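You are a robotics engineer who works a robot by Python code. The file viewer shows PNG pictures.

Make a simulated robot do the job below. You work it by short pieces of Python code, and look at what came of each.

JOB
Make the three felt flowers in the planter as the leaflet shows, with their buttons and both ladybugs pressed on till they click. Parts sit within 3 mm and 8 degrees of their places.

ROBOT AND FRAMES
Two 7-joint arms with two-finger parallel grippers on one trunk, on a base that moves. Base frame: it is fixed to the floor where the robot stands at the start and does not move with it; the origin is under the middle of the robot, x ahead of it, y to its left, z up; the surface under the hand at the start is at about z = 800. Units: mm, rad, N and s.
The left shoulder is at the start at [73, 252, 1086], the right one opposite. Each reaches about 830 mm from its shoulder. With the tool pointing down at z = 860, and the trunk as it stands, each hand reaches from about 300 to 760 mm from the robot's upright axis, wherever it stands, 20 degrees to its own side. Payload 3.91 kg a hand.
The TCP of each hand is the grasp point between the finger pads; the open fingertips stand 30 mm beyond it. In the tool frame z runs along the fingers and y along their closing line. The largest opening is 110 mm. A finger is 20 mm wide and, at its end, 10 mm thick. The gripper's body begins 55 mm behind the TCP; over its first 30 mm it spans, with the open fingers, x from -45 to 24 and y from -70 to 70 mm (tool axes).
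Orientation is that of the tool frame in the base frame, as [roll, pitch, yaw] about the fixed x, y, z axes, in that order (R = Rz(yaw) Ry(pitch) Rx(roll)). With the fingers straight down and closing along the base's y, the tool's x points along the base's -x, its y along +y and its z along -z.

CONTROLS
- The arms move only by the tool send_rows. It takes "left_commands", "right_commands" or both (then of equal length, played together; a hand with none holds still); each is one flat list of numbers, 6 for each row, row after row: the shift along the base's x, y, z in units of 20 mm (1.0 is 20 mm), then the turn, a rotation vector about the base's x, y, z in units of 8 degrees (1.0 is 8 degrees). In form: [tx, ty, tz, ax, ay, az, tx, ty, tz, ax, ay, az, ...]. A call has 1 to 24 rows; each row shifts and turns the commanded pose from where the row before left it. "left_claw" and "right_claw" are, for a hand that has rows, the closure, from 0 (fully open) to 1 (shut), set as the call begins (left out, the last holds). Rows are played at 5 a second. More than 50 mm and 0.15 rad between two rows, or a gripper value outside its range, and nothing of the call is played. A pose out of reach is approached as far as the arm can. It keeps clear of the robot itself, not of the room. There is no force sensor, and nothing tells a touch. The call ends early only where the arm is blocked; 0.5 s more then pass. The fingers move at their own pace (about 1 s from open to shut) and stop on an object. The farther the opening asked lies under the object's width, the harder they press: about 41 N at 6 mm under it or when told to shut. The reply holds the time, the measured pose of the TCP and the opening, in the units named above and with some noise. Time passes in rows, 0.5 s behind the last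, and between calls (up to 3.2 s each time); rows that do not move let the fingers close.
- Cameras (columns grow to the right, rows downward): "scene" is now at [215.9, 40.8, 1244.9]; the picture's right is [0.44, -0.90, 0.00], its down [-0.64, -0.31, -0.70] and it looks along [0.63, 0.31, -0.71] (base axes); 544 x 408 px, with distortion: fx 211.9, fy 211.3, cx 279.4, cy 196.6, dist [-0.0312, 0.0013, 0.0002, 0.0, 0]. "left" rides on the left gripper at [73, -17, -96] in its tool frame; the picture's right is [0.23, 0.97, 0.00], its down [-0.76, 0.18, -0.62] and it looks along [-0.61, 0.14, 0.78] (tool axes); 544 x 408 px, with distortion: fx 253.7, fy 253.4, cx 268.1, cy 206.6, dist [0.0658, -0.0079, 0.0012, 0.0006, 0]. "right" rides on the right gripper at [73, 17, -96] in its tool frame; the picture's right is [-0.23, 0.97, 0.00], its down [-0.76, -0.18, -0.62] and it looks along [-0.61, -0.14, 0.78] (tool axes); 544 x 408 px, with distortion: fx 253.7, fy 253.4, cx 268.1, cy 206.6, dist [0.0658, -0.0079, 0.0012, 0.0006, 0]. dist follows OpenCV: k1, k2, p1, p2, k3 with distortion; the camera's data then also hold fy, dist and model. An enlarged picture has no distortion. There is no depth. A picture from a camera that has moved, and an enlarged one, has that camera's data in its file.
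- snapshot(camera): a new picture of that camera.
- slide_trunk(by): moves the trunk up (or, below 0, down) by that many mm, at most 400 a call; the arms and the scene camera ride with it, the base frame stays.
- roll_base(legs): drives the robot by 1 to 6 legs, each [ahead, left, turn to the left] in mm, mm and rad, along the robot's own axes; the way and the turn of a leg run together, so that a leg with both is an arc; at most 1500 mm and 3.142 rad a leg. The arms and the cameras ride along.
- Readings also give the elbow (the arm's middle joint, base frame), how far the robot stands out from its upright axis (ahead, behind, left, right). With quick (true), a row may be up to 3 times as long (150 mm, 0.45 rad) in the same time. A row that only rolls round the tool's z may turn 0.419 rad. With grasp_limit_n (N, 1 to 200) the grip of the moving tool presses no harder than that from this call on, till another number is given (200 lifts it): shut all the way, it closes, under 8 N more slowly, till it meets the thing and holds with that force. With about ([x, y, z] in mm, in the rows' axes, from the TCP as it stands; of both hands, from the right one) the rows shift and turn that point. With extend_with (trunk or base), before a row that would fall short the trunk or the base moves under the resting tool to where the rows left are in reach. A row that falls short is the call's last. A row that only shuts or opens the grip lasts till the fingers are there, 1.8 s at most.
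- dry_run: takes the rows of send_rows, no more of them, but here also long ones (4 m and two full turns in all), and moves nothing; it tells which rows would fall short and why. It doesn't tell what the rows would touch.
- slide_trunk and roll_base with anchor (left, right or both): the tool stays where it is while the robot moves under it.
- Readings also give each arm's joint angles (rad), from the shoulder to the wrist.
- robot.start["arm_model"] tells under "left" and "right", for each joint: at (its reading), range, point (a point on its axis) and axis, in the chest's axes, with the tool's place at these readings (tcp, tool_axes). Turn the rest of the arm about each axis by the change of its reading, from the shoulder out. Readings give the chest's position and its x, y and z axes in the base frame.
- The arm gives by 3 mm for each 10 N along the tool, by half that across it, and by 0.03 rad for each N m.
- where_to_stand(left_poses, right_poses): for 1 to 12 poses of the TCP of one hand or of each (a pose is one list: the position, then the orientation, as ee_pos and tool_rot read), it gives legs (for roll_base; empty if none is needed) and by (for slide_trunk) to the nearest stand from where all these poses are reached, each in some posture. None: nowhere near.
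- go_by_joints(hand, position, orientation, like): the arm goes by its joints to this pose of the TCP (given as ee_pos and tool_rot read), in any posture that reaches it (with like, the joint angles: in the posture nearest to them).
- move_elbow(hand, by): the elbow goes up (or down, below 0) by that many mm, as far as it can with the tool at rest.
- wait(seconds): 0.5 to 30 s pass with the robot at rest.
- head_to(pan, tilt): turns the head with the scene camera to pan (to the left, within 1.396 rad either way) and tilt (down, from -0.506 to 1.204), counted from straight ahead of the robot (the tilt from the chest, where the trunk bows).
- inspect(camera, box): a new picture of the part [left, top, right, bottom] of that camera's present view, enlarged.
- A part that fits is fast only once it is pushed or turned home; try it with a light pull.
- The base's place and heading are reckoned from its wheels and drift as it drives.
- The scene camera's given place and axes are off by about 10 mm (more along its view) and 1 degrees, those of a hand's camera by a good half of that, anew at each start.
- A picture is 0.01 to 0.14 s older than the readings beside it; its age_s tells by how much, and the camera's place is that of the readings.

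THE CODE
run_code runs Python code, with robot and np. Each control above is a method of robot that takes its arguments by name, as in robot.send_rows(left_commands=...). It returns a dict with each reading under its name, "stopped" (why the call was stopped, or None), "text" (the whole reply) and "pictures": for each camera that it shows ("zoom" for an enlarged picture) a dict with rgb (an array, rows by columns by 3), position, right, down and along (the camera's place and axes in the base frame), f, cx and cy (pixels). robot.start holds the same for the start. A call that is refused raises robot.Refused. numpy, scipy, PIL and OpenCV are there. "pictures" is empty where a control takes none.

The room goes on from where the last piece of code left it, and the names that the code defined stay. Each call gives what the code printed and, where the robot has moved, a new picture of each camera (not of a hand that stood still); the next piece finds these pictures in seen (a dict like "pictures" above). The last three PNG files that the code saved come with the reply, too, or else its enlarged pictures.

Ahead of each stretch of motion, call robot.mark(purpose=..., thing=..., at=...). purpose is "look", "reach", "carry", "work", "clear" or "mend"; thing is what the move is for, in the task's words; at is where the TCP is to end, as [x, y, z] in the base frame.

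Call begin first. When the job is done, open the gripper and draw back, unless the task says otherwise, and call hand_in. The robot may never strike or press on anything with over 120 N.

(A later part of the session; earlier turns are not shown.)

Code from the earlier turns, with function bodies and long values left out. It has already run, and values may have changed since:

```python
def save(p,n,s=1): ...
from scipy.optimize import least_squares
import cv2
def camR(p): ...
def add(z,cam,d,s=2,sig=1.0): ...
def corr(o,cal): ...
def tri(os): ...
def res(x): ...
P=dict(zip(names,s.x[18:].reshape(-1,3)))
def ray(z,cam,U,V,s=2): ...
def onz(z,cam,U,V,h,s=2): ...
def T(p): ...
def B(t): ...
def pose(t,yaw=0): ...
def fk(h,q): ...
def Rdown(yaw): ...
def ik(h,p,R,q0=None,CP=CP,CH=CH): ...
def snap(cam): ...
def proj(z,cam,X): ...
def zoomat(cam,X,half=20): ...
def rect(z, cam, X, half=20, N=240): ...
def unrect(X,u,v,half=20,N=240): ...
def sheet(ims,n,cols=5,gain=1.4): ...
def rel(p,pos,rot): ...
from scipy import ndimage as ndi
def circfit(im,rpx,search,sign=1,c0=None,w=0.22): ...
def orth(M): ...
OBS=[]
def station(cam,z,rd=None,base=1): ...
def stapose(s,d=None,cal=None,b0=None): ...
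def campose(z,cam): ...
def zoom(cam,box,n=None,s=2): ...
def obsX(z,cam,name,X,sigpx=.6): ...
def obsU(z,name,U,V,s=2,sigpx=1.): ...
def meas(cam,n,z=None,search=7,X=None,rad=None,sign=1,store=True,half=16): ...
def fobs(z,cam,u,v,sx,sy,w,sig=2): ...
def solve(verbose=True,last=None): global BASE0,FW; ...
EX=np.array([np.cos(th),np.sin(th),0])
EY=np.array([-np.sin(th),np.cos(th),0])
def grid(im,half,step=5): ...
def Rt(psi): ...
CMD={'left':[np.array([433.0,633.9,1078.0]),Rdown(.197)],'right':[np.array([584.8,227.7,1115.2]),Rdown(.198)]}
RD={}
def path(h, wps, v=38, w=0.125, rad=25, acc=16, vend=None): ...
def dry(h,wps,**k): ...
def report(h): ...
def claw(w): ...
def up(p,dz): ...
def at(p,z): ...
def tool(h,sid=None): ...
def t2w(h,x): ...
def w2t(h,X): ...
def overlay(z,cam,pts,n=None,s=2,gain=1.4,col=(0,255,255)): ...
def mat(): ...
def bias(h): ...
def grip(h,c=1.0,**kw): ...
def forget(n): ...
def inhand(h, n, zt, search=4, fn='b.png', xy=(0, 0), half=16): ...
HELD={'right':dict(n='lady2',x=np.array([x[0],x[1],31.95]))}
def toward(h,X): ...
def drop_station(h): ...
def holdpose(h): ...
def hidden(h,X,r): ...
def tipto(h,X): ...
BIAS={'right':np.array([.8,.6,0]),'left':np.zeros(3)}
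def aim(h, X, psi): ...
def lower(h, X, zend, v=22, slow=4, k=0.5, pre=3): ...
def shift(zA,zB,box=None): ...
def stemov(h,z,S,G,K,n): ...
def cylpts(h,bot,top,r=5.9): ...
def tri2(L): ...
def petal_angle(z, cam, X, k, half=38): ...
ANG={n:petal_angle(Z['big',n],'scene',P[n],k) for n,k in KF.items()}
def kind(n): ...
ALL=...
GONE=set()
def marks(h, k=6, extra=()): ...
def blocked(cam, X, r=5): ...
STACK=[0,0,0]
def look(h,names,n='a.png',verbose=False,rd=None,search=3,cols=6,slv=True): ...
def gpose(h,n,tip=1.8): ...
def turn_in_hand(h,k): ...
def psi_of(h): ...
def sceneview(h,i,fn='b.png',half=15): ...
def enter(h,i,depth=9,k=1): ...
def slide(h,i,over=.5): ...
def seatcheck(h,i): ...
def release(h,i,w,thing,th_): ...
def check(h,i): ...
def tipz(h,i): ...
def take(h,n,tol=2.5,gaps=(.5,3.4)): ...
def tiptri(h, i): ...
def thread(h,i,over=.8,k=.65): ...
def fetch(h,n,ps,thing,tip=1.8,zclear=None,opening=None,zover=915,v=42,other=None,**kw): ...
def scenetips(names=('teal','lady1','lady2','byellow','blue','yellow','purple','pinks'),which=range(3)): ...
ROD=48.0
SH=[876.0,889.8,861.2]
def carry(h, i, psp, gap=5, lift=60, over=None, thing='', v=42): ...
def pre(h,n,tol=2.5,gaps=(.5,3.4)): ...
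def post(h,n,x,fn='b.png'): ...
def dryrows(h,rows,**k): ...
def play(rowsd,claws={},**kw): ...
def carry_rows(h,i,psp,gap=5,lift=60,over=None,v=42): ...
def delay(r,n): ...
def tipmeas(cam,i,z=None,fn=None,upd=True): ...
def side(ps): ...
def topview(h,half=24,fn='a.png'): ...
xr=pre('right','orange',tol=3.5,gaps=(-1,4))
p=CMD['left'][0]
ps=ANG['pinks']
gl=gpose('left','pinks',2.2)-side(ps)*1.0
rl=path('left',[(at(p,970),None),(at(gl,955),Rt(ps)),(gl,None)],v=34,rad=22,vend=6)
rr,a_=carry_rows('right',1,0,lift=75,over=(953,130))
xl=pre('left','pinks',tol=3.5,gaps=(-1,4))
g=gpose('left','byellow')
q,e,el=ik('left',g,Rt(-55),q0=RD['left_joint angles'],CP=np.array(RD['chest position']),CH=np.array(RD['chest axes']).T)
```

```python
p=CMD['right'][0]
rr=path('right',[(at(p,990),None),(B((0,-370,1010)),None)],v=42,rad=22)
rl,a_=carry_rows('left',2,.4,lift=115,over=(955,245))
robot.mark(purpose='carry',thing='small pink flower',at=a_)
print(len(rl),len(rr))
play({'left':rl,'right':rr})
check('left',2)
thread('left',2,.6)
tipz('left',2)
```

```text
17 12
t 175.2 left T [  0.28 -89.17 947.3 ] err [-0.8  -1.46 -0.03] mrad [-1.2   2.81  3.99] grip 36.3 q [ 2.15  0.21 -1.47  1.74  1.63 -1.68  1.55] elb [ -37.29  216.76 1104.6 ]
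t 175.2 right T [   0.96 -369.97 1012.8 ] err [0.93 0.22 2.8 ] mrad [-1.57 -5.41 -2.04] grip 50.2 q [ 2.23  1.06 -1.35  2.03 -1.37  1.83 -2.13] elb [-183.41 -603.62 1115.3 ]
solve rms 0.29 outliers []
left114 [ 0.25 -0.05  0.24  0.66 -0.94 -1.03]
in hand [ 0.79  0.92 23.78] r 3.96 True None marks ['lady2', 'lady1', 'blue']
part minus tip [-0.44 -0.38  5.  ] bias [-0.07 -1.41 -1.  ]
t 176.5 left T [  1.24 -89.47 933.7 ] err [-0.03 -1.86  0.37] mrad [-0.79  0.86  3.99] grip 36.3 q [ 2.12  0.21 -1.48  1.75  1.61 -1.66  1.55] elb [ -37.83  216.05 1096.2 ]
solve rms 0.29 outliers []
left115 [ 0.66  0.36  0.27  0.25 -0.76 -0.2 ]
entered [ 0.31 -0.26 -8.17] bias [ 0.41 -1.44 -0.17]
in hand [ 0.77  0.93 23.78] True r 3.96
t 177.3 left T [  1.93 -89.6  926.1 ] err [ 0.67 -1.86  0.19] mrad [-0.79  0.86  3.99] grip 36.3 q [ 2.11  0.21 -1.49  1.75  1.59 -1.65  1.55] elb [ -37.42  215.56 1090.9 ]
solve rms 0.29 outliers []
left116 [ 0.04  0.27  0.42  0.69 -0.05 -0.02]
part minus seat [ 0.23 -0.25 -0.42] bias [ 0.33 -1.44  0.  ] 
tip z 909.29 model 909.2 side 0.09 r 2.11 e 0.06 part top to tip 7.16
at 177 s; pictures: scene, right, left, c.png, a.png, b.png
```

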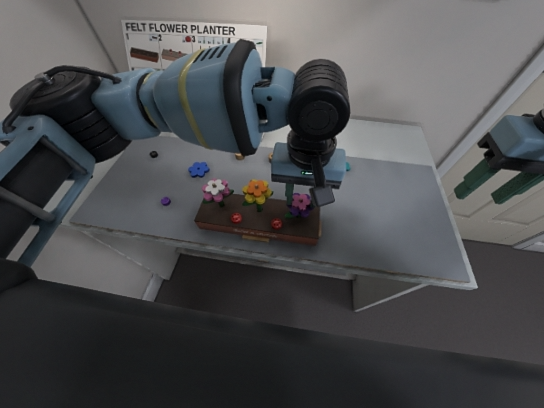

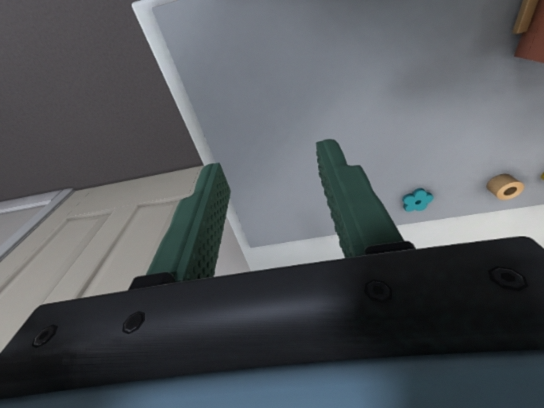

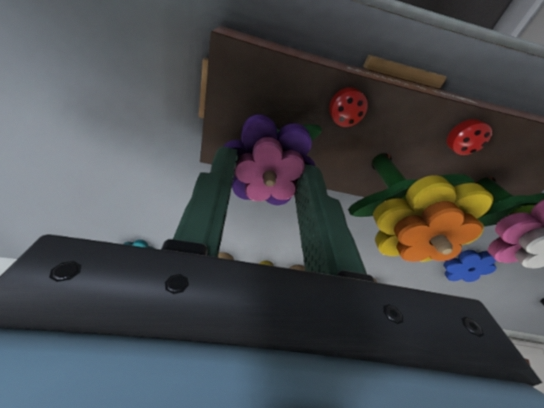

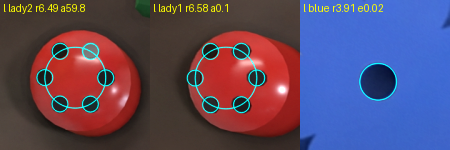

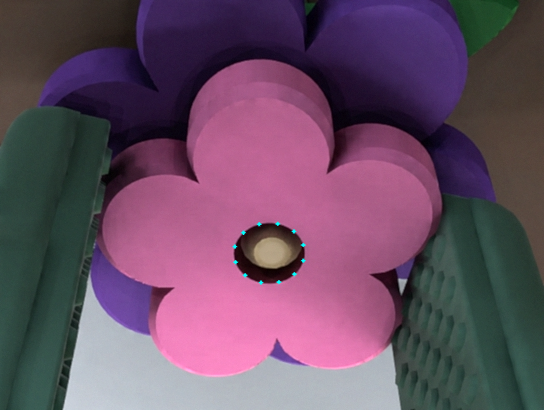

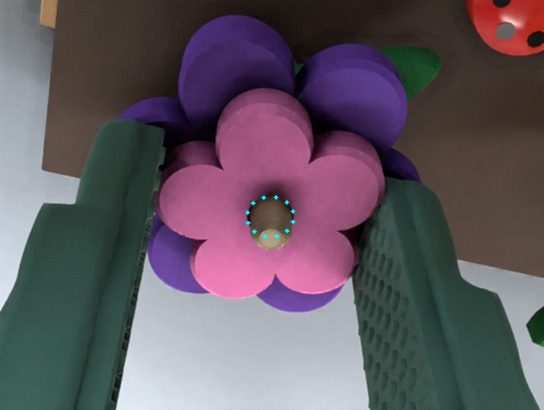

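```python
release('left',2,48,'small pink flower',8.0)
BIAS['left']=np.array([.3,-1.3,-.6])
fetch('left','byellow',-55,'yellow button',tip=2.5,zclear=SH[2]+ROD+38,gaps=(1.2,4),zover=915,v=38)
scenetips(('teal','lady1','lady2','bpurple','bblack','blue'),which=[1,2])
```

```text
t 177.9 left T [  1.73 -88.03 925.3 ] err [ 0.17 -0.36 -0.61] mrad [-0.79  0.86  3.99] grip 48.2 q [ 2.11  0.21 -1.49  1.75  1.59 -1.65  1.55] elb [ -37.42  215.57 1090.9 ]
t 182.0 left T [191.27 -43.98 841.4 ] err [ 0.82 -1.14  0.13] mrad [-1.15  1.1   1.71] grip 48.2 q [ 1.98  0.05 -1.51  0.88  1.44 -1.53 -0.13] elb [ -38.04  161.03 1046.9 ]
solve rms 0.29 outliers []
left117 [ 0.11 -0.15  0.11 -0.12 -0.12 -0.03]
part in tool [ 0.14 -0.22 22.44] tip gap 2.489040030898529 bias [ 0.54 -1.24 -0.62]
t 182.7 left T [191.37 -44.01 841.3 ] err [ 0.92 -1.14  0.03] mrad [-1.15  1.1   1.71] grip 19.6 q [ 1.98  0.05 -1.51  0.88  1.44 -1.53 -0.13] elb [ -38.04  161.03 1046.9 ]
in hand [ 0.01 -0.19 22.44] 3.3865663414533382 True 30.132875903306655
solve rms 0.29 outliers []
scene119 [-0.14  0.02  0.   -0.1  -0.15 -0.16]
scene T1 [  0.13  -0.63 937.8 ] r 2.24 e 0.06 True
scene T2 [  0.57  -0.48 909.2 ] r 2.05 e 0.07 True
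at 183 s; pictures: scene, left, a.png, b.png, c.png
```

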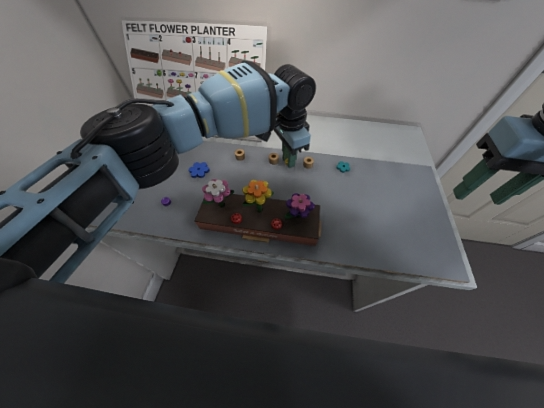

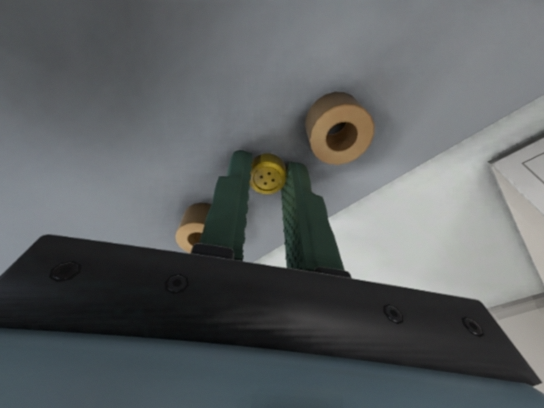

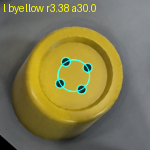

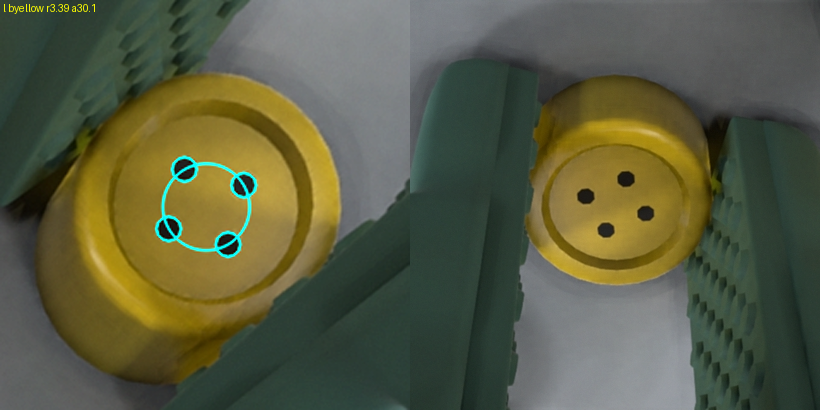

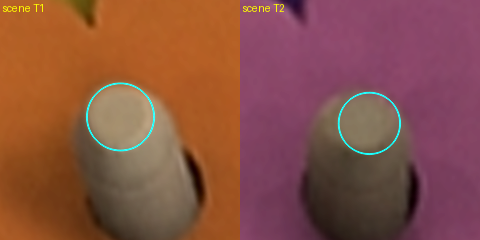

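```python
P['T2']=at(P['H2'],SH[2]+ROD)+EX*.7
def tipfit(cam,i,ch='lum'):
    X=at(P[f'T{i}'],SH[i]+ROD); z=zoomat(cam,X,8); im=rect(z,cam,X,8,240); s=16/240
    c,r,e=circfit(im,2.0/s,1.6/s,-1,w=.22); Y=unrect(X,*c,8,240); im=im.copy(); cv2.circle(im,(int(c[0]*16),int(c[1]*16)),int(r*16),(0,255,255),1,cv2.LINE_AA,4)
    print(cam,f'T{i}',T(Y)-T(at(P[f'H{i}'],0)),'r %.2f e %.2f'%(r*s,e*s)); return Y,(f'{cam} T{i}',cv2.resize(grid(im,8,2),(400,400),interpolation=cv2.INTER_CUBIC)),(1.62<r*s<2.25 and e*s<.1)
def button_over(i,psp,thing,**k):
    rl,a_=carry_rows('left',i,psp,gap=30,**k); robot.mark(purpose='carry',thing=thing,at=a_)
    play({'left':rl}); check('left',i)
    Y,im,ok=tipfit('left',i); sheet([im],'a.png'); return Y,ok
Y,ok=button_over(2,-55+45-30.1,'yellow button',lift=75); print(ok)
```

```text
t 185.4 left T [ -0.03 -87.17 973.7 ] err [-0.47 -0.64  1.4 ] mrad [-5.78  3.16  3.66] grip 19.5 q [ 2.16  0.21 -1.42  1.73  1.66 -1.72  0.84] elb [ -39.54  216.7  1112.3 ]
solve rms 0.29 outliers []
left120 [ 0.3  -0.38  0.02 -0.45 -0.37 -0.1 ]
in hand [-0.06 -0.17 22.44] r 3.39 True 45.18855800149481 marks ['lady2']
part minus tip [-0.07 -0.   30.82] bias [ 0.26 -1.27  0.21]
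Traceback (most recent call last):
  File "code88", line 11, in <module>
    Y,ok=button_over(2,-55+45-30.1,'yellow button',lift=75); print(ok)
         ~~~~~~~~~~~^^^^^^^^^^^^^^^^^^^^^^^^^^^^^^^^^^^^^^^
  File "code88", line 9, in button_over
    play({'left':rl}); check('left',i)
                       ~~~~~^^^^^^^^^^
  File "code61", line 8, in check
    assert sum(o[k]['ok'] for k in o)>=2 and np.hypot(*e[:2])<3 and e[2]>2.5
           ^^^^^^^^^^^^^^^^^^^^^^^^^^^^^^^^^^^^^^^^^^^^^^^^^^^^^^^^^^^^^^^^^
AssertionError
at 185 s; pictures: scene, left, c.png
```

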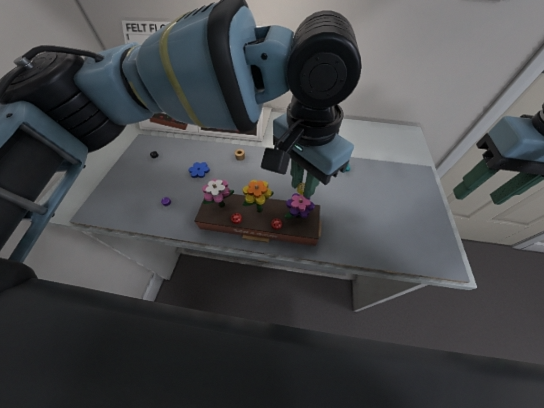

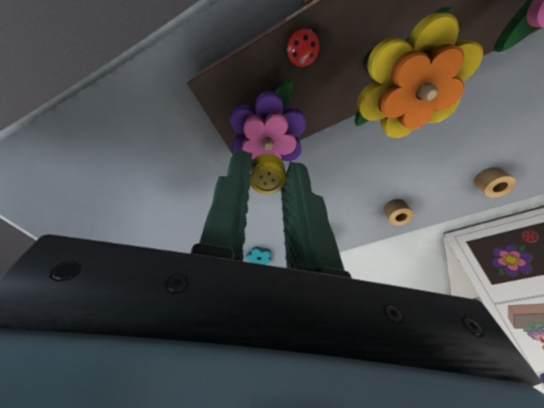

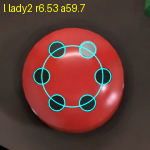

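```python
m=meas('left','teal',search=3); print(m['ok']); solve(False,last=1)
Y2,i2,ok2=tipfit('left',2); Y1,i1,ok1=tipfit('left',1); sheet([i2,i1],'a.png')
print(T(t2w('left',HELD['left']['x']))-T(Y2),bias('left'))
```

```text
True
solve rms 0.29 outliers []
left120 [ 0.4  -0.38 -0.19 -0.32 -0.02 -0.24]
left T2 [  0.9    0.14 909.2 ] r 2.21 e 0.06
left T1 [  0.41  -0.08 937.8 ] r 2.04 e 0.03
[-0.22 -0.17 30.59] [ 0.31 -1.27 -0.02]
at 185 s; pictures: a.png
```

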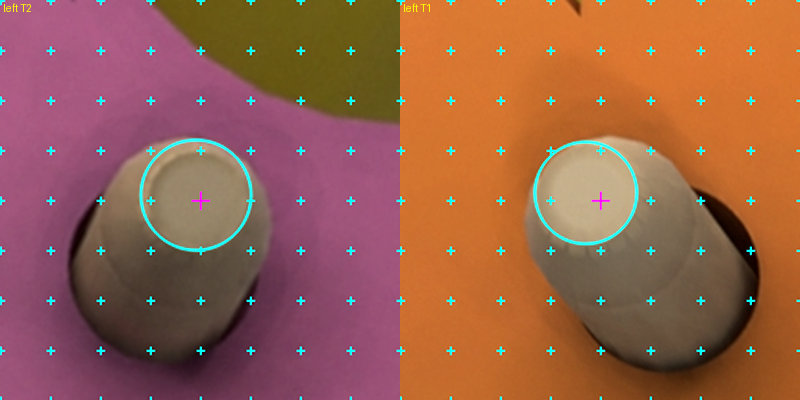

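```python
P['T2']=at(P['H2'],SH[2]+ROD)+EX*.8+EY*.1; P['T1']=at(P['H1'],SH[1]+ROD)+EX*.3-EY*.25
def press(i,thing,over=6):
    h='left'; seat=SH[i]+STACK[i]
    robot.mark(purpose='work',thing=thing,at=[float(v) for v in at(P[f'T{i}'],seat+HELD[h]['x'][2])])
    b0=bias(h); play({h:lower(h,P[f'T{i}'],seat-over,k=.7)})
    return state(i,b0)
def state(i,b0,fn='b.png'):
    h='left'; hd=HELD[h]; o=look(h,marks(h,9),n=None,slv=False); holdpose(h)
    y,m=inhand(h,hd['n'],hd['zt'],xy=hd['x'][:2],fn=None,search=2)
    e=T(t2w(h,hd['x']))-T(at(P[f'T{i}'],SH[i]+STACK[i])); d=bias(h)[2]-b0[2]
    print(list(o),'button minus seat',e,'give %.1f mm ~ %.0f N'%(d,d/.3),'slip',y[:2]-hd['x'][:2],'r %.2f'%m['r'],m['ang'])
    z=zoom(h,[205,110,335,235],fn,1); return d,z
b0=bias('left'); d,zA=press(2,'yellow button')
zS=zoomat('scene',at(P['T2'],905),20); save(zS,'a.png',2)
```

```text
t 187.3 left T [  0.08 -87.1  935.6 ] err [-0.44 -0.69  6.72] mrad [-5.47 -0.43  2.65] grip 19.5 q [ 2.12  0.21 -1.48  1.75  1.6  -1.66  0.84] elb [ -38.85  218.08 1094.4 ]
local 1 [ 0.47  0.25  0.11  0.04 -0.08  0.  ] 0.23430820740136235
['lady2'] button minus seat [-0.43 -0.56  0.17] give 6.0 mm ~ 20 N slip [-0. -0.] r 3.39 45.11110048692433
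at 187 s; pictures: scene, left, b.png, a.png
```

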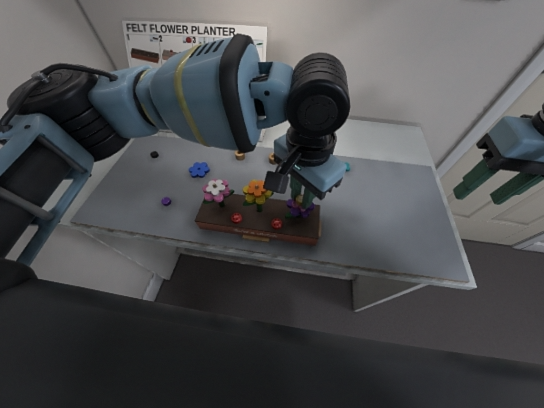

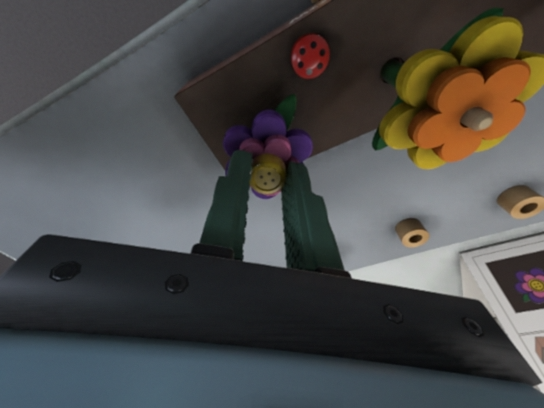

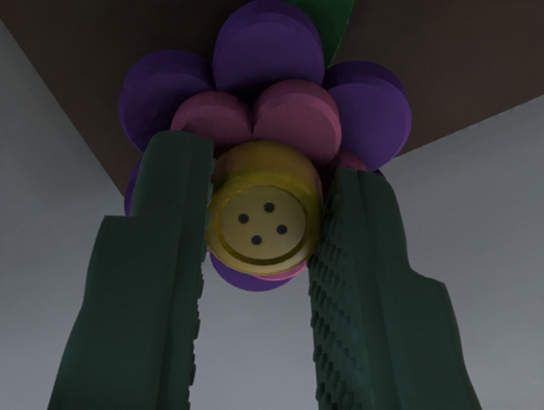

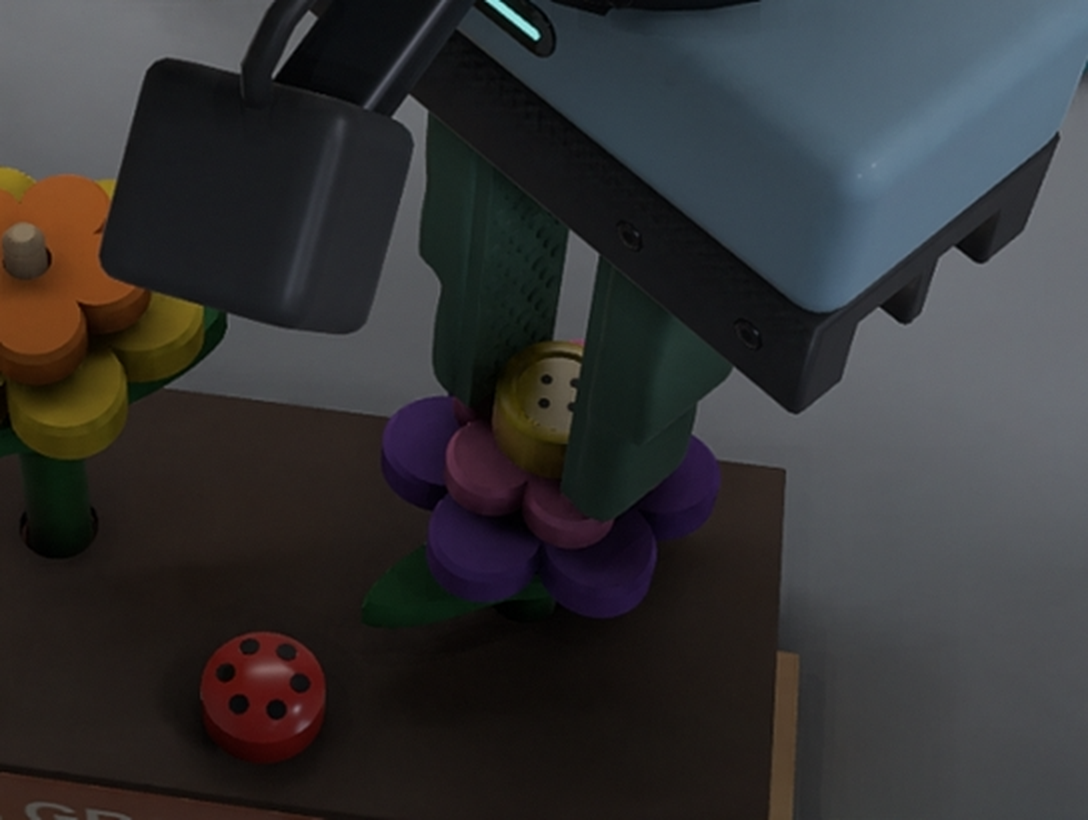

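```python
def pull(i,d,zA,b0):
    h='left'; play({h:path(h,[(up(CMD[h][0],d+2.5),None)],v=4)})
    d2,zB=state(i,b0,None)
    a,b=zA['rgb'].astype(float),zB['rgb'].astype(float)
    sheet([('pressed',zA['rgb']),('pulled',zB['rgb']),('difference',np.abs(a-b).astype(np.uint8))],'a.png',2,gain=2.5)
    return d2
d2=pull(2,d,zA,b0)
```

```text
t 188.4 left T [ -0.23 -86.63 937.1 ] err [-0.84 -0.29 -0.28] mrad [-4.43  3.56  2.66] grip 19.5 q [ 2.12  0.21 -1.47  1.75  1.61 -1.67  0.84] elb [ -36.62  215.49 1094.7 ]
local 1 [ 0.84 -0.44  0.1  -0.07 -0.14 -0.03] 0.4202127712288473
['lady2'] button minus seat [-0.33 -0.06  2.11] give -0.6 mm ~ -2 N slip [-0.01 -0.01] r 3.38 45.067695311687196
at 188 s; pictures: scene, a.png
```

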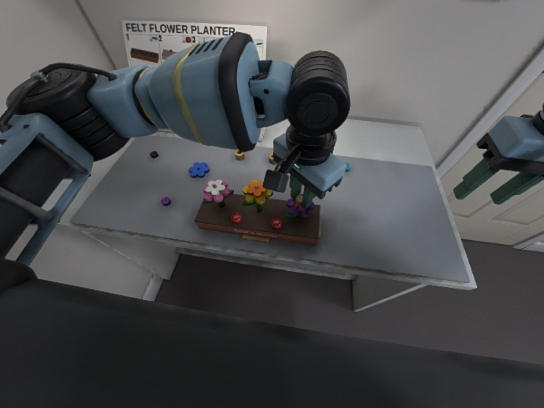

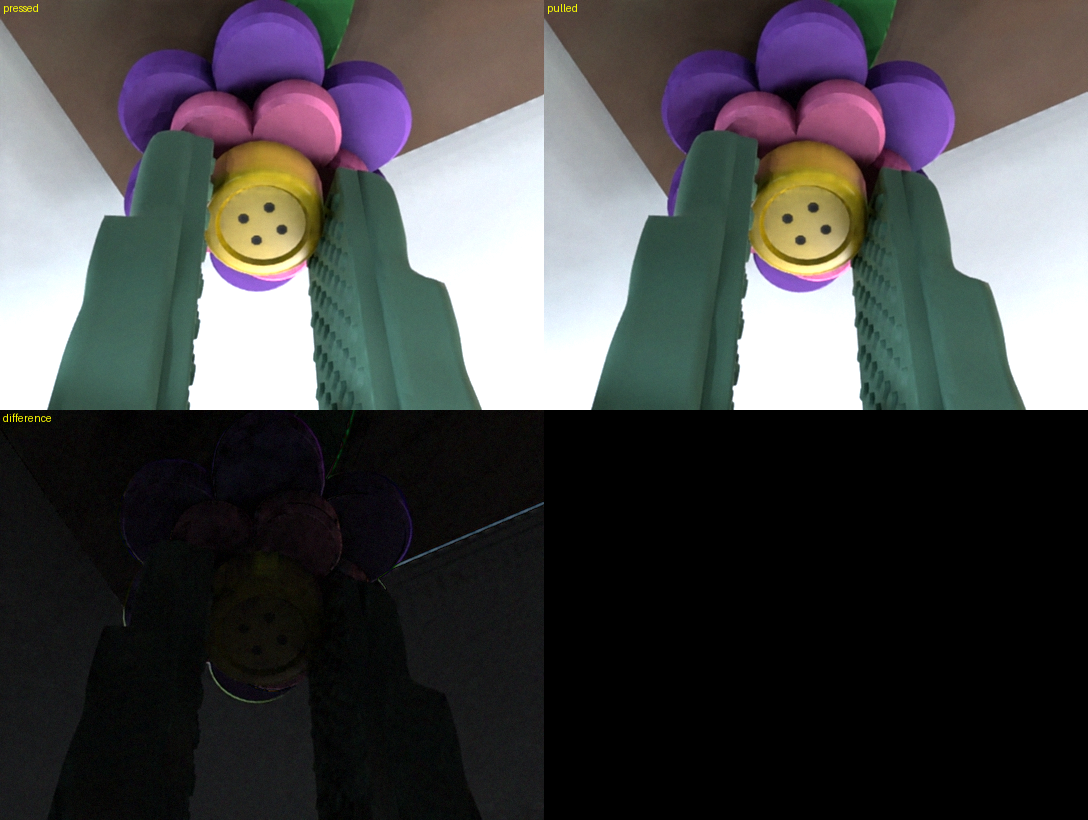

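```python
def setdown(i,thing):
    h='left'; e=t2w(h,HELD[h]['x'])[2]-(SH[i]+STACK[i])
    play({h:path(h,[(up(CMD[h][0],-(e+.6)),None)],v=4)})
    release(h,i,34,thing,11.0)
setdown(2,'yellow button')
BIAS['left']=np.array([.3,-1.2,-.5])
p=CMD['left'][0]; g=gpose('left','bpurple',2.5)
robot.mark(purpose='reach',thing='purple button',at=[float(v) for v in g])
play({'left':path('left',[(at(p,992),None),(at(p,988)+EY*205,Rt(-15)),(at(g,925),Rt(-10)),(g,None)],v=42,rad=22,vend=6)})
take('left','bpurple',gaps=(1.2,4))
look('scene',('teal','lady1','lady2','byellow'[:0] or 'teal'),n=None)
Y,im,ok=tipfit('scene',0); zS=zoomat('scene',up(P['H1'],60),130); save(zS,'c.png',2); sheet([im],'a.png')
```

```text
t 188.7 left T [  1.05 -88.42 935.9 ] err [ 0.76 -1.79  1.24] mrad [-4.43  3.56  2.66] grip 19.5 q [ 2.12  0.21 -1.47  1.75  1.6  -1.66  0.84] elb [ -36.89  217.18 1093.3 ]
t 189.3 left T [  0.48 -87.69 934.3 ] err [ 0.06 -1.19 -0.36] mrad [-4.43  3.56  2.66] grip 33.8 q [ 2.11  0.21 -1.47  1.76  1.6  -1.66  0.84] elb [ -36.89  217.18 1093.3 ]
t 192.8 left T [  6.26 243.72 841.6 ] err [-0.77 -1.15  0.5 ] mrad [1.5  4.04 0.5 ] grip 33.8 q [ 1.89  1.14 -1.49  2.04  1.44 -1.52  0.73] elb [-203.67  466.07 1052.4 ]
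solve rms 0.60 outliers [('left123', 'lady2', 17.5)]
left123 [-0.68  0.19  1.58 -1.09 -0.66 -2.38]
part in tool [-1.34 -0.29 23.9 ] tip gap 3.9512093832324524 bias [-1.05 -0.94  0.94]
t 193.4 left T [  6.35 243.71 841.5 ] err [-0.67 -1.15  0.4 ] mrad [1.5  4.04 0.5 ] grip 19.7 q [ 1.89  1.14 -1.49  2.04  1.44 -1.52  0.73] elb [-203.68  466.07 1052.4 ]
in hand [-1.29 -0.02 23.9 ] 3.409181974863276 True 41.429525637473475
solve rms 0.60 outliers []
scene125 [ 0.04  0.02 -0.08  0.09  0.05 -0.05]
scene T0 [ -0.26  -0.54 924.  ] r 1.63 e 0.05
at 193 s; pictures: scene, left, b.png, c.png, a.png
```

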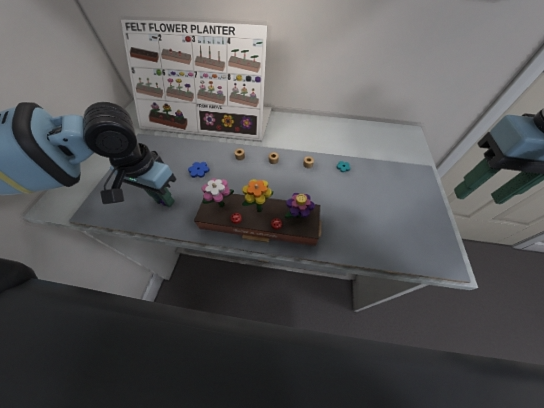

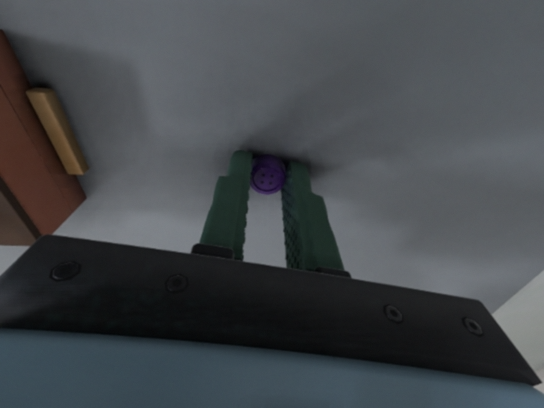

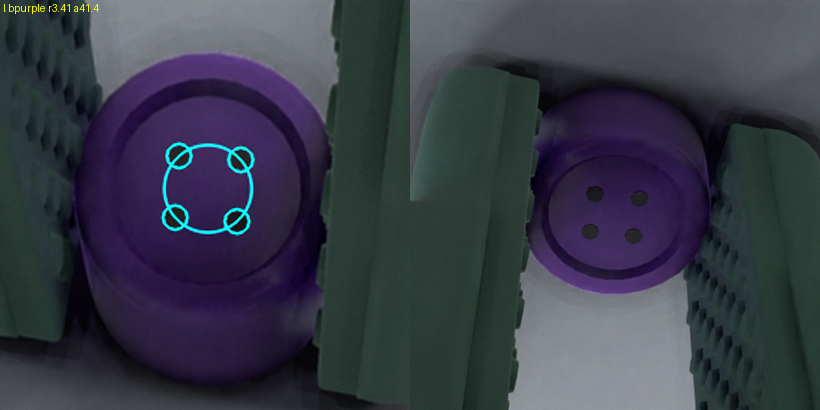

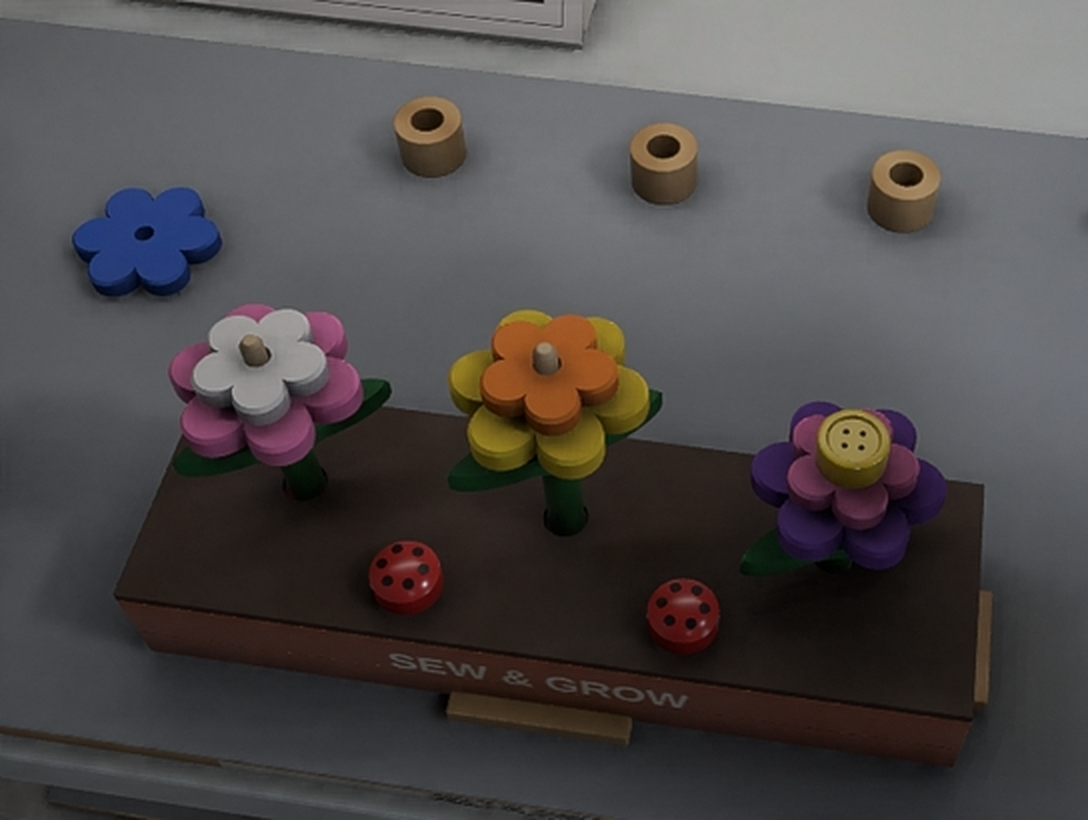

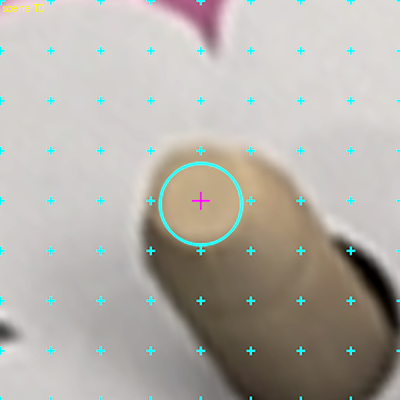

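```python
print([(o_['name']) for o_ in OBS if o_['sid']=='left123'])
OBS[:]=[o_ for o_ in OBS if not(o_['sid']=='left123' and o_['name'][:4]=='lady')]
solve(False,last=2)
pp,RR=tool('left','left123'); x=(P['bpurple_was']-pp)@RR; print(x)
y,m=inhand('left','bpurple',x[2],fn=None); print(y,m['r'])
HELD['left'].update(zt=x[2],x=np.array([y[0],y[1],x[2]+10.05])); BIAS['left']=np.array([.1,-1.1,-.3])
def check(h,i):
    o=look(h,marks(h,9),n='c.png'); hd=HELD[h]
    y,m=inhand(h,hd['n'],hd['zt'],xy=hd['x'][:2],fn=None); print('in hand',y,'r %.2f'%m['r'],m['ok'],m['ang'],'marks',[k for k in o if o[k]['ok']])
    assert m['ok'] and np.hypot(*(y[:2]-hd['x'][:2]))<.6, 'part moved in the grip'
    hd['x'][:2]=y[:2]
    e=T(t2w(h,hd['x']))-T(P[f'T{i}']); print('part minus tip',e,'bias',bias(h))
Y,ok=button_over(0,-10+45-41.4,'purple button',lift=100); print(ok)
```

```text
['bpurple_was', 'lady2']
solve rms 0.28 outliers []
left123 [ 0.26  0.12  0.18  0.1  -0.26  0.02]
scene125 [ 0.04  0.02 -0.09  0.09  0.05 -0.05]
[-0.45 -0.5  22.48]
[-0.41 -0.24 22.48] 3.3760091010382904
t 196.1 left T [  0.07  86.48 987.9 ] err [ 0.75 -2.29  1.07] mrad [-1.85  2.85  1.67] grip 19.7 q [ 2.18  0.72 -1.37  2.02  1.73 -1.76  1.22] elb [-101.3   370.21 1110.4 ]
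solve rms 0.28 outliers []
left126 [ 0.08 -0.2  -0.21 -0.26 -0.23 -0.09]
in hand [-0.43 -0.22 22.48] r 3.37 True 45.253828420562684 marks ['lady1', 'lady2', 'blue', 'bblack', 'teal']
part minus tip [ 0.2  -0.54 30.02] bias [ 0.38 -1.6  -0.28]
left T0 [ -0.06  -0.38 924.  ] r 1.74 e 0.06
True
at 196 s; pictures: scene, left, c.png, a.png
```

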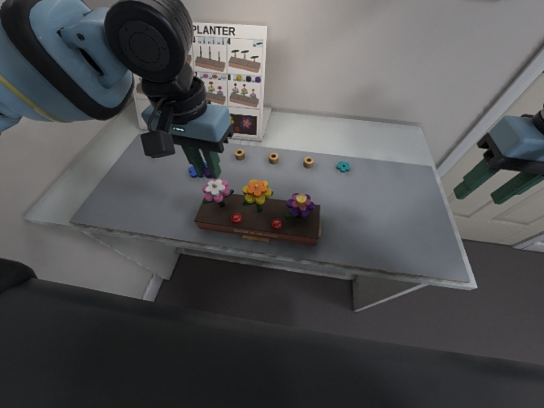

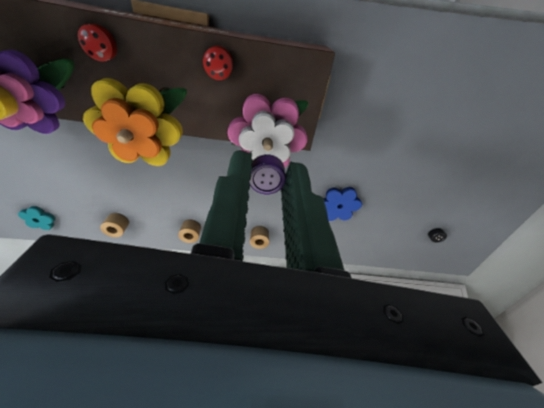

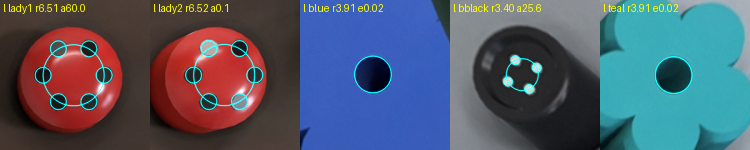

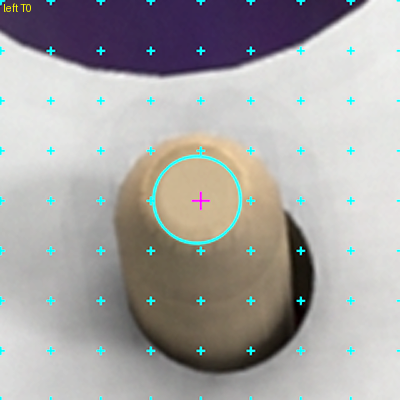

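```python
P['T0']=Y
b0=bias('left'); d,zA=press(0,'purple button')
e=t2w('left',HELD['left']['x'])[2]-(SH[0]+STACK[0]); assert abs(e)<1.2 and d>4.5
d2=pull(0,d,zA,b0)
```

```text
t 197.9 left T [ -1.11  87.23 949.6 ] err [-0.32 -2.24  5.78] mrad [-1.5  -1.13 -0.33] grip 19.7 q [ 2.1   0.73 -1.41  2.05  1.65 -1.71  1.22] elb [-102.18  375.99 1093.5 ]
local 4 [ 0.82 -0.44  0.33  0.48 -0.32  1.31] 0.6558291989065791
['lady1', 'lady2', 'blue', 'bblack'] button minus seat [-0.2  -0.22 -0.15] give 5.8 mm ~ 19 N slip [ 0. -0.] r 3.37 45.31121779840271
t 198.8 left T [ -1.99  88.93 951.5 ] err [-1.52 -0.74 -0.66] mrad [ 0.5   1.05 -0.33] grip 19.7 q [ 2.15  0.73 -1.43  2.06  1.68 -1.7   1.22] elb [-100.23  376.01 1094.9 ]
local 4 [ 0.1  -0.38  0.44 -0.65 -0.04  0.81] 0.405534526160199
['lady1', 'lady2', 'blue', 'bblack'] button minus seat [-1.21  0.26  1.87] give -0.5 mm ~ -2 N slip [ 0. -0.] r 3.37 45.26444821646793
at 199 s; pictures: scene, left, b.png, a.png
```

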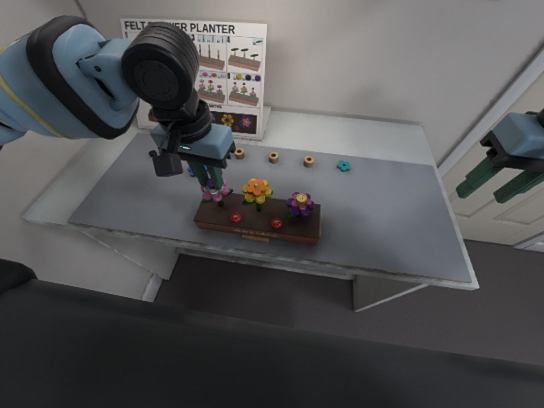

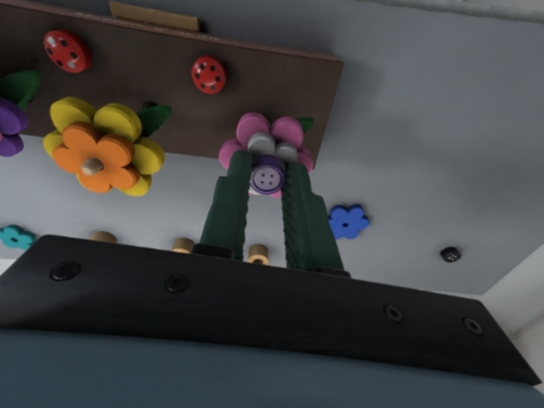

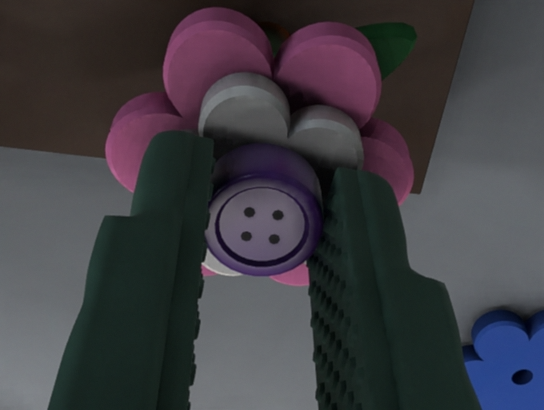

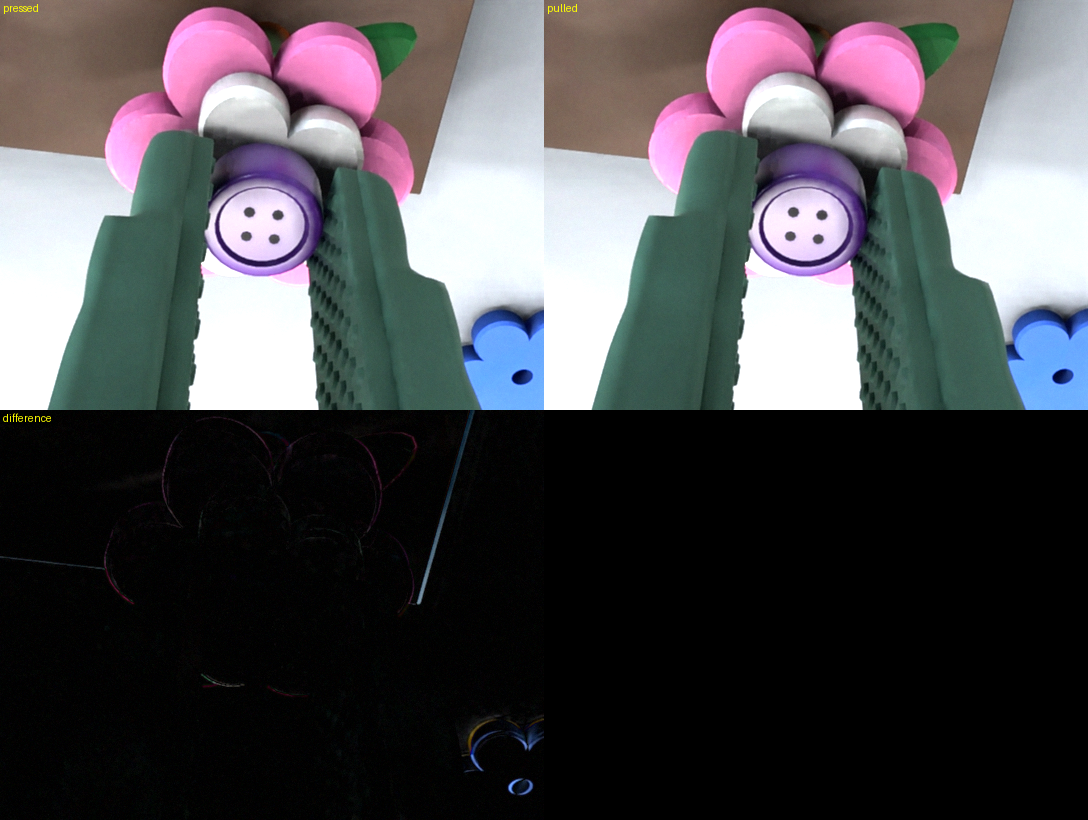

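```python
def rode(zA,zB,cond):
    a,b=[cv2.GaussianBlur(z['rgb'].astype(np.float32),(0,0),1) for z in (zA,zB)]
    m=cond(a); m=ndi.binary_dilation(m,iterations=5); fing=(a[...,1]>a[...,0]*1.25); m&=~ndi.binary_dilation(fing,iterations=7)
    yy,xx=np.nonzero(m); A=a[...,0]; Bq=b[...,0]*A[m].mean()/b[...,0][m].mean(); cx,cy=265,220
    f=lambda p:ndi.map_coordinates(Bq,[cy+(yy-cy)*(1+p[0]/100)+p[2],cx+(xx-cx)*(1+p[0]/100)+p[1]],order=3)-A[yy,xx]
    r=least_squares(f,np.zeros(3),loss='soft_l1',diff_step=None,x_scale=1,jac='3-point'); print('petals: scale change %.2f %%, shift px'%r.x[0],r.x[1:],len(xx))
zB=zoom('left',[205,110,335,235])
rode(zA,zB,lambda a:(a[...,0]>a[...,1]*1.6)&(a[...,0]>a[...,2]*1.15)&(a[...,2]>a[...,1]*1.2))
print('a flower left behind would shrink by about %.1f %%'%(100*2.0/ (91+32+10)))
```

```text
petals: scale change 0.03 %, shift px [-0.47  0.12] 26303
a flower left behind would shrink by about 1.5 %
at 199 s; pictures: 1059_zoom.png
```

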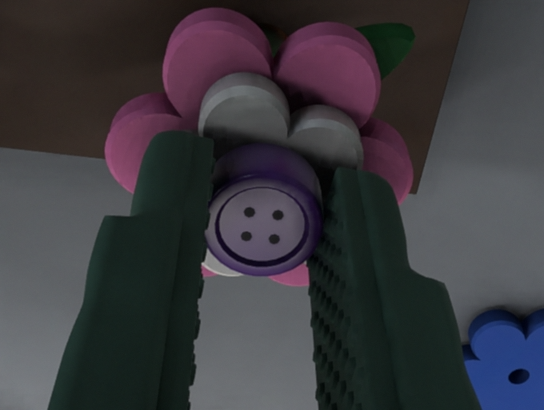

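```python
def setdown(i,thing):
    h='left'; X=at(P[f'H{i}'],SH[i]+STACK[i]-.6); dd=X-t2w(h,HELD[h]['x']); dd[:2]*=.5
    play({h:path(h,[(CMD[h][0]+dd,None)],v=4)})
    release(h,i,34,thing,11.0)
setdown(0,'purple button')
def marks(h,k=6,extra=()):
    L=[n for n in ALL if n not in GONE and not(n[:4]=='lady' and CMD[h][0][2]<880)]
    return sorted(L,key=lambda n:np.linalg.norm(P[n]-CMD[h][0]))[:k]
fetch('left','bblack',-15,'black button',tip=2.5,zclear=SH[0]+ROD+42,gaps=(1.2,4),zover=915)
look('scene',('teal','lady1','lady2'),n=None)
Y,im,ok=tipfit('scene',1); sheet([im],'c.png')
```

```text
t 199.4 left T [ -0.56  88.44 950.6 ] err [-0.63 -1.13  0.91] mrad [ 0.5   1.05 -0.33] grip 19.7 q [ 2.15  0.73 -1.43  2.05  1.67 -1.7   1.22] elb [-101.74  376.62 1095.2 ]
t 200.0 left T [ -0.14  87.44 949.9 ] err [-0.03 -2.03  0.21] mrad [ 0.5   1.05 -0.33] grip 33.9 q [ 2.14  0.73 -1.43  2.05  1.67 -1.7   1.22] elb [-101.74  376.62 1095.2 ]
t 203.2 left T [159.93 355.63 842.  ] err [ 0.8  -0.2   0.99] mrad [-2.71 -1.83  2.58] grip 33.9 q [ 1.95  0.91 -1.48  1.22  1.5  -1.5   0.05] elb [-139.37  423.01 1053.3 ]
solve rms 0.28 outliers []
left129 [ 0.05 -0.3  -0.   -0.2  -0.03 -0.13]
part in tool [ 0.06 -0.22 22.69] tip gap 2.7412959618130657 bias [ 0.21 -0.86 -0.08]
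t 203.7 left T [159.95 355.73 842.  ] err [ 0.8  -0.1   0.99] mrad [-2.78 -2.83  2.58] grip 19.8 q [ 1.95  0.91 -1.48  1.22  1.5  -1.5   0.05] elb [-139.37  423.01 1053.3 ]
in hand [-0.01 -0.17 22.69] 3.4121324408595135 True 25.420900308087194
solve rms 0.28 outliers []
scene131 [ 0.06  0.04 -0.09  0.12  0.07 -0.07]
scene T1 [  0.31  -0.24 937.8 ] r 2.02 e 0.06
at 204 s; pictures: scene, left, a.png, b.png, c.png
```

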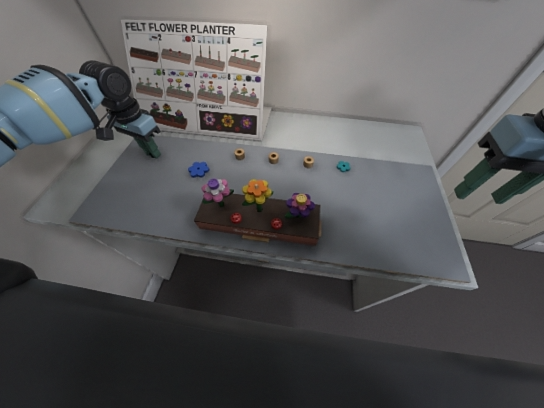

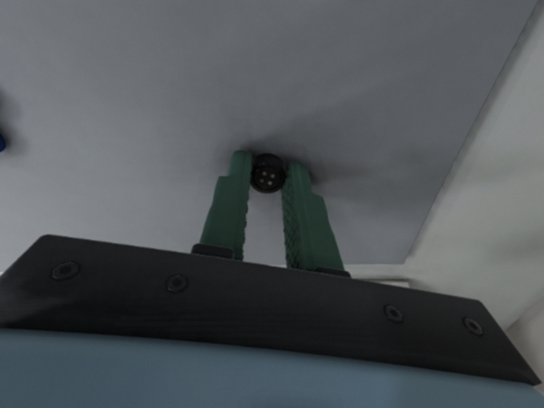

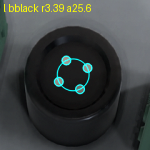

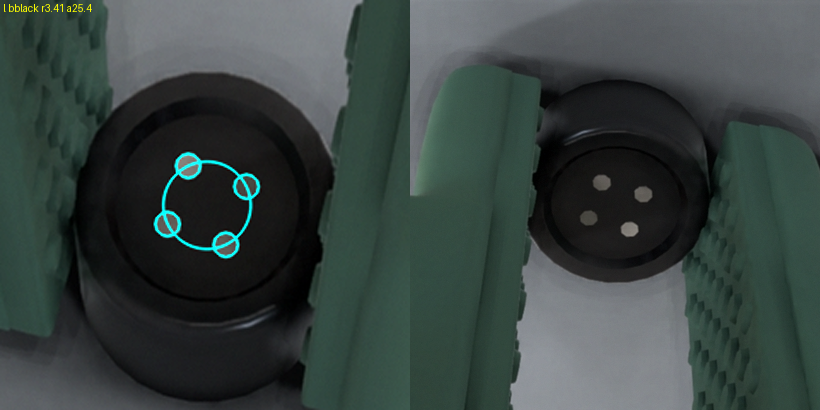

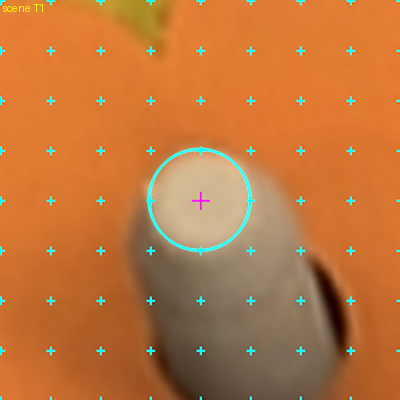

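```python
Y,ok=button_over(1,-15+45-25.5,'black button',lift=80); print(ok,T(t2w('left',HELD['left']['x']))-T(Y))
```

```text
t 207.6 left T [  -0.76   -0.66 1000.7 ] err [-0.76 -1.76 -0.05] mrad [-2.2   5.61 -3.57] grip 19.7 q [ 2.22  0.46 -1.4   1.89  1.75 -1.75  1.54] elb [ -59.91  295.73 1129.7 ]
solve rms 0.28 outliers []
left132 [ 0.16  0.49  0.73  0.13 -0.68 -0.15]
in hand [-0.16 -0.18 22.69] r 3.45 True 44.107529154804105 marks ['lady1', 'lady2', 'blue', 'teal']
part minus tip [-0.3  -0.24 30.12] bias [-0.24 -1.32 -0.1 ]
left T1 [  0.66  -0.86 937.8 ] r 2.09 e 0.11
False [-0.66  0.38 30.12]
at 208 s; pictures: scene, left, c.png, a.png
```

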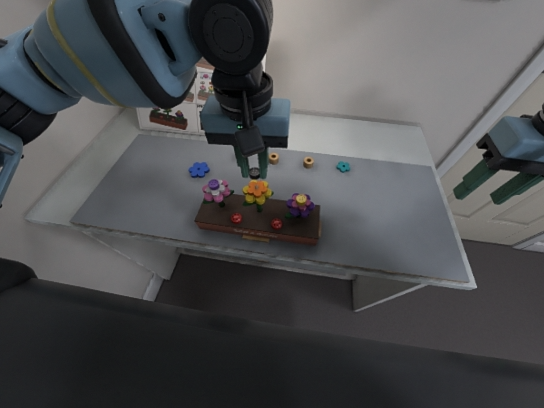

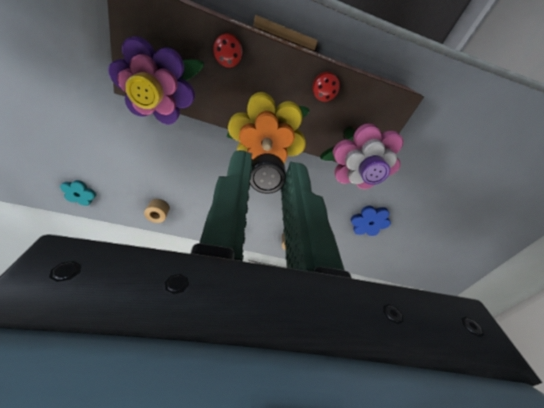

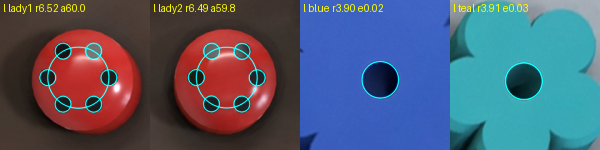

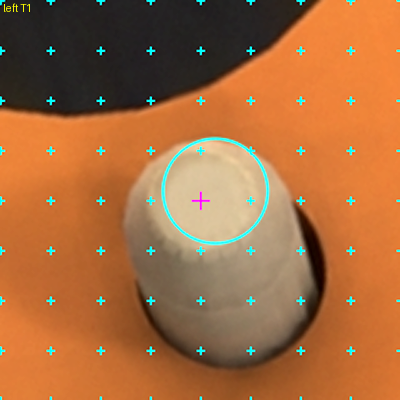

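```python
P['T1']=at(P['H1'],SH[1]+ROD)+EX*.4-EY*.3; HELD['left']['x'][0]=-.08
b0=bias('left'); d,zA=press(1,'black button')
e=t2w('left',HELD['left']['x'])[2]-(SH[1]+STACK[1]); assert abs(e)<1.2 and d>4.5
d2=pull(1,d,zA,b0)
zB=zoom('left',[205,110,335,235]); rode(zA,zB,lambda a:(a[...,0]>a[...,2]*2.2)&(a[...,0]>a[...,1]))
```

```text
t 209.4 left T [  1.62  -0.51 963.7 ] err [ 1.22 -1.35  6.03] mrad [-0.72 -3.32 -1.57] grip 19.7 q [ 2.15  0.47 -1.43  1.93  1.67 -1.71  1.55] elb [ -60.68  298.54 1108.6 ]
local 3 [-0.39  0.16  0.06  0.24  0.98 -0.28] 0.49090793329766913
['lady1', 'lady2', 'teal'] button minus seat [ 0.07 -0.63 -0.27] give 5.7 mm ~ 19 N slip [-1.62  1.73] r 4.26 12.515435055106662
t 210.3 left T [  0.69  -0.53 966.7 ] err [ 0.32 -1.55  0.84] mrad [ 0.3   1.12 -3.57] grip 19.7 q [ 2.16  0.47 -1.43  1.93  1.68 -1.71  1.55] elb [ -59.48  296.36 1109.7 ]
local 3 [ 0.19  0.06 -0.16 -0.7  -0.75  1.82] 0.9110422641605469
['lady1', 'lady2', 'teal'] button minus seat [ 0.08 -0.44  1.9 ] give -0.3 mm ~ -1 N slip [-1.7   1.71] r 4.23 11.29782525003761
petals: scale change 0.01 %, shift px [-0.14  0.03] 39925
at 210 s; pictures: scene, left, b.png, a.png
```

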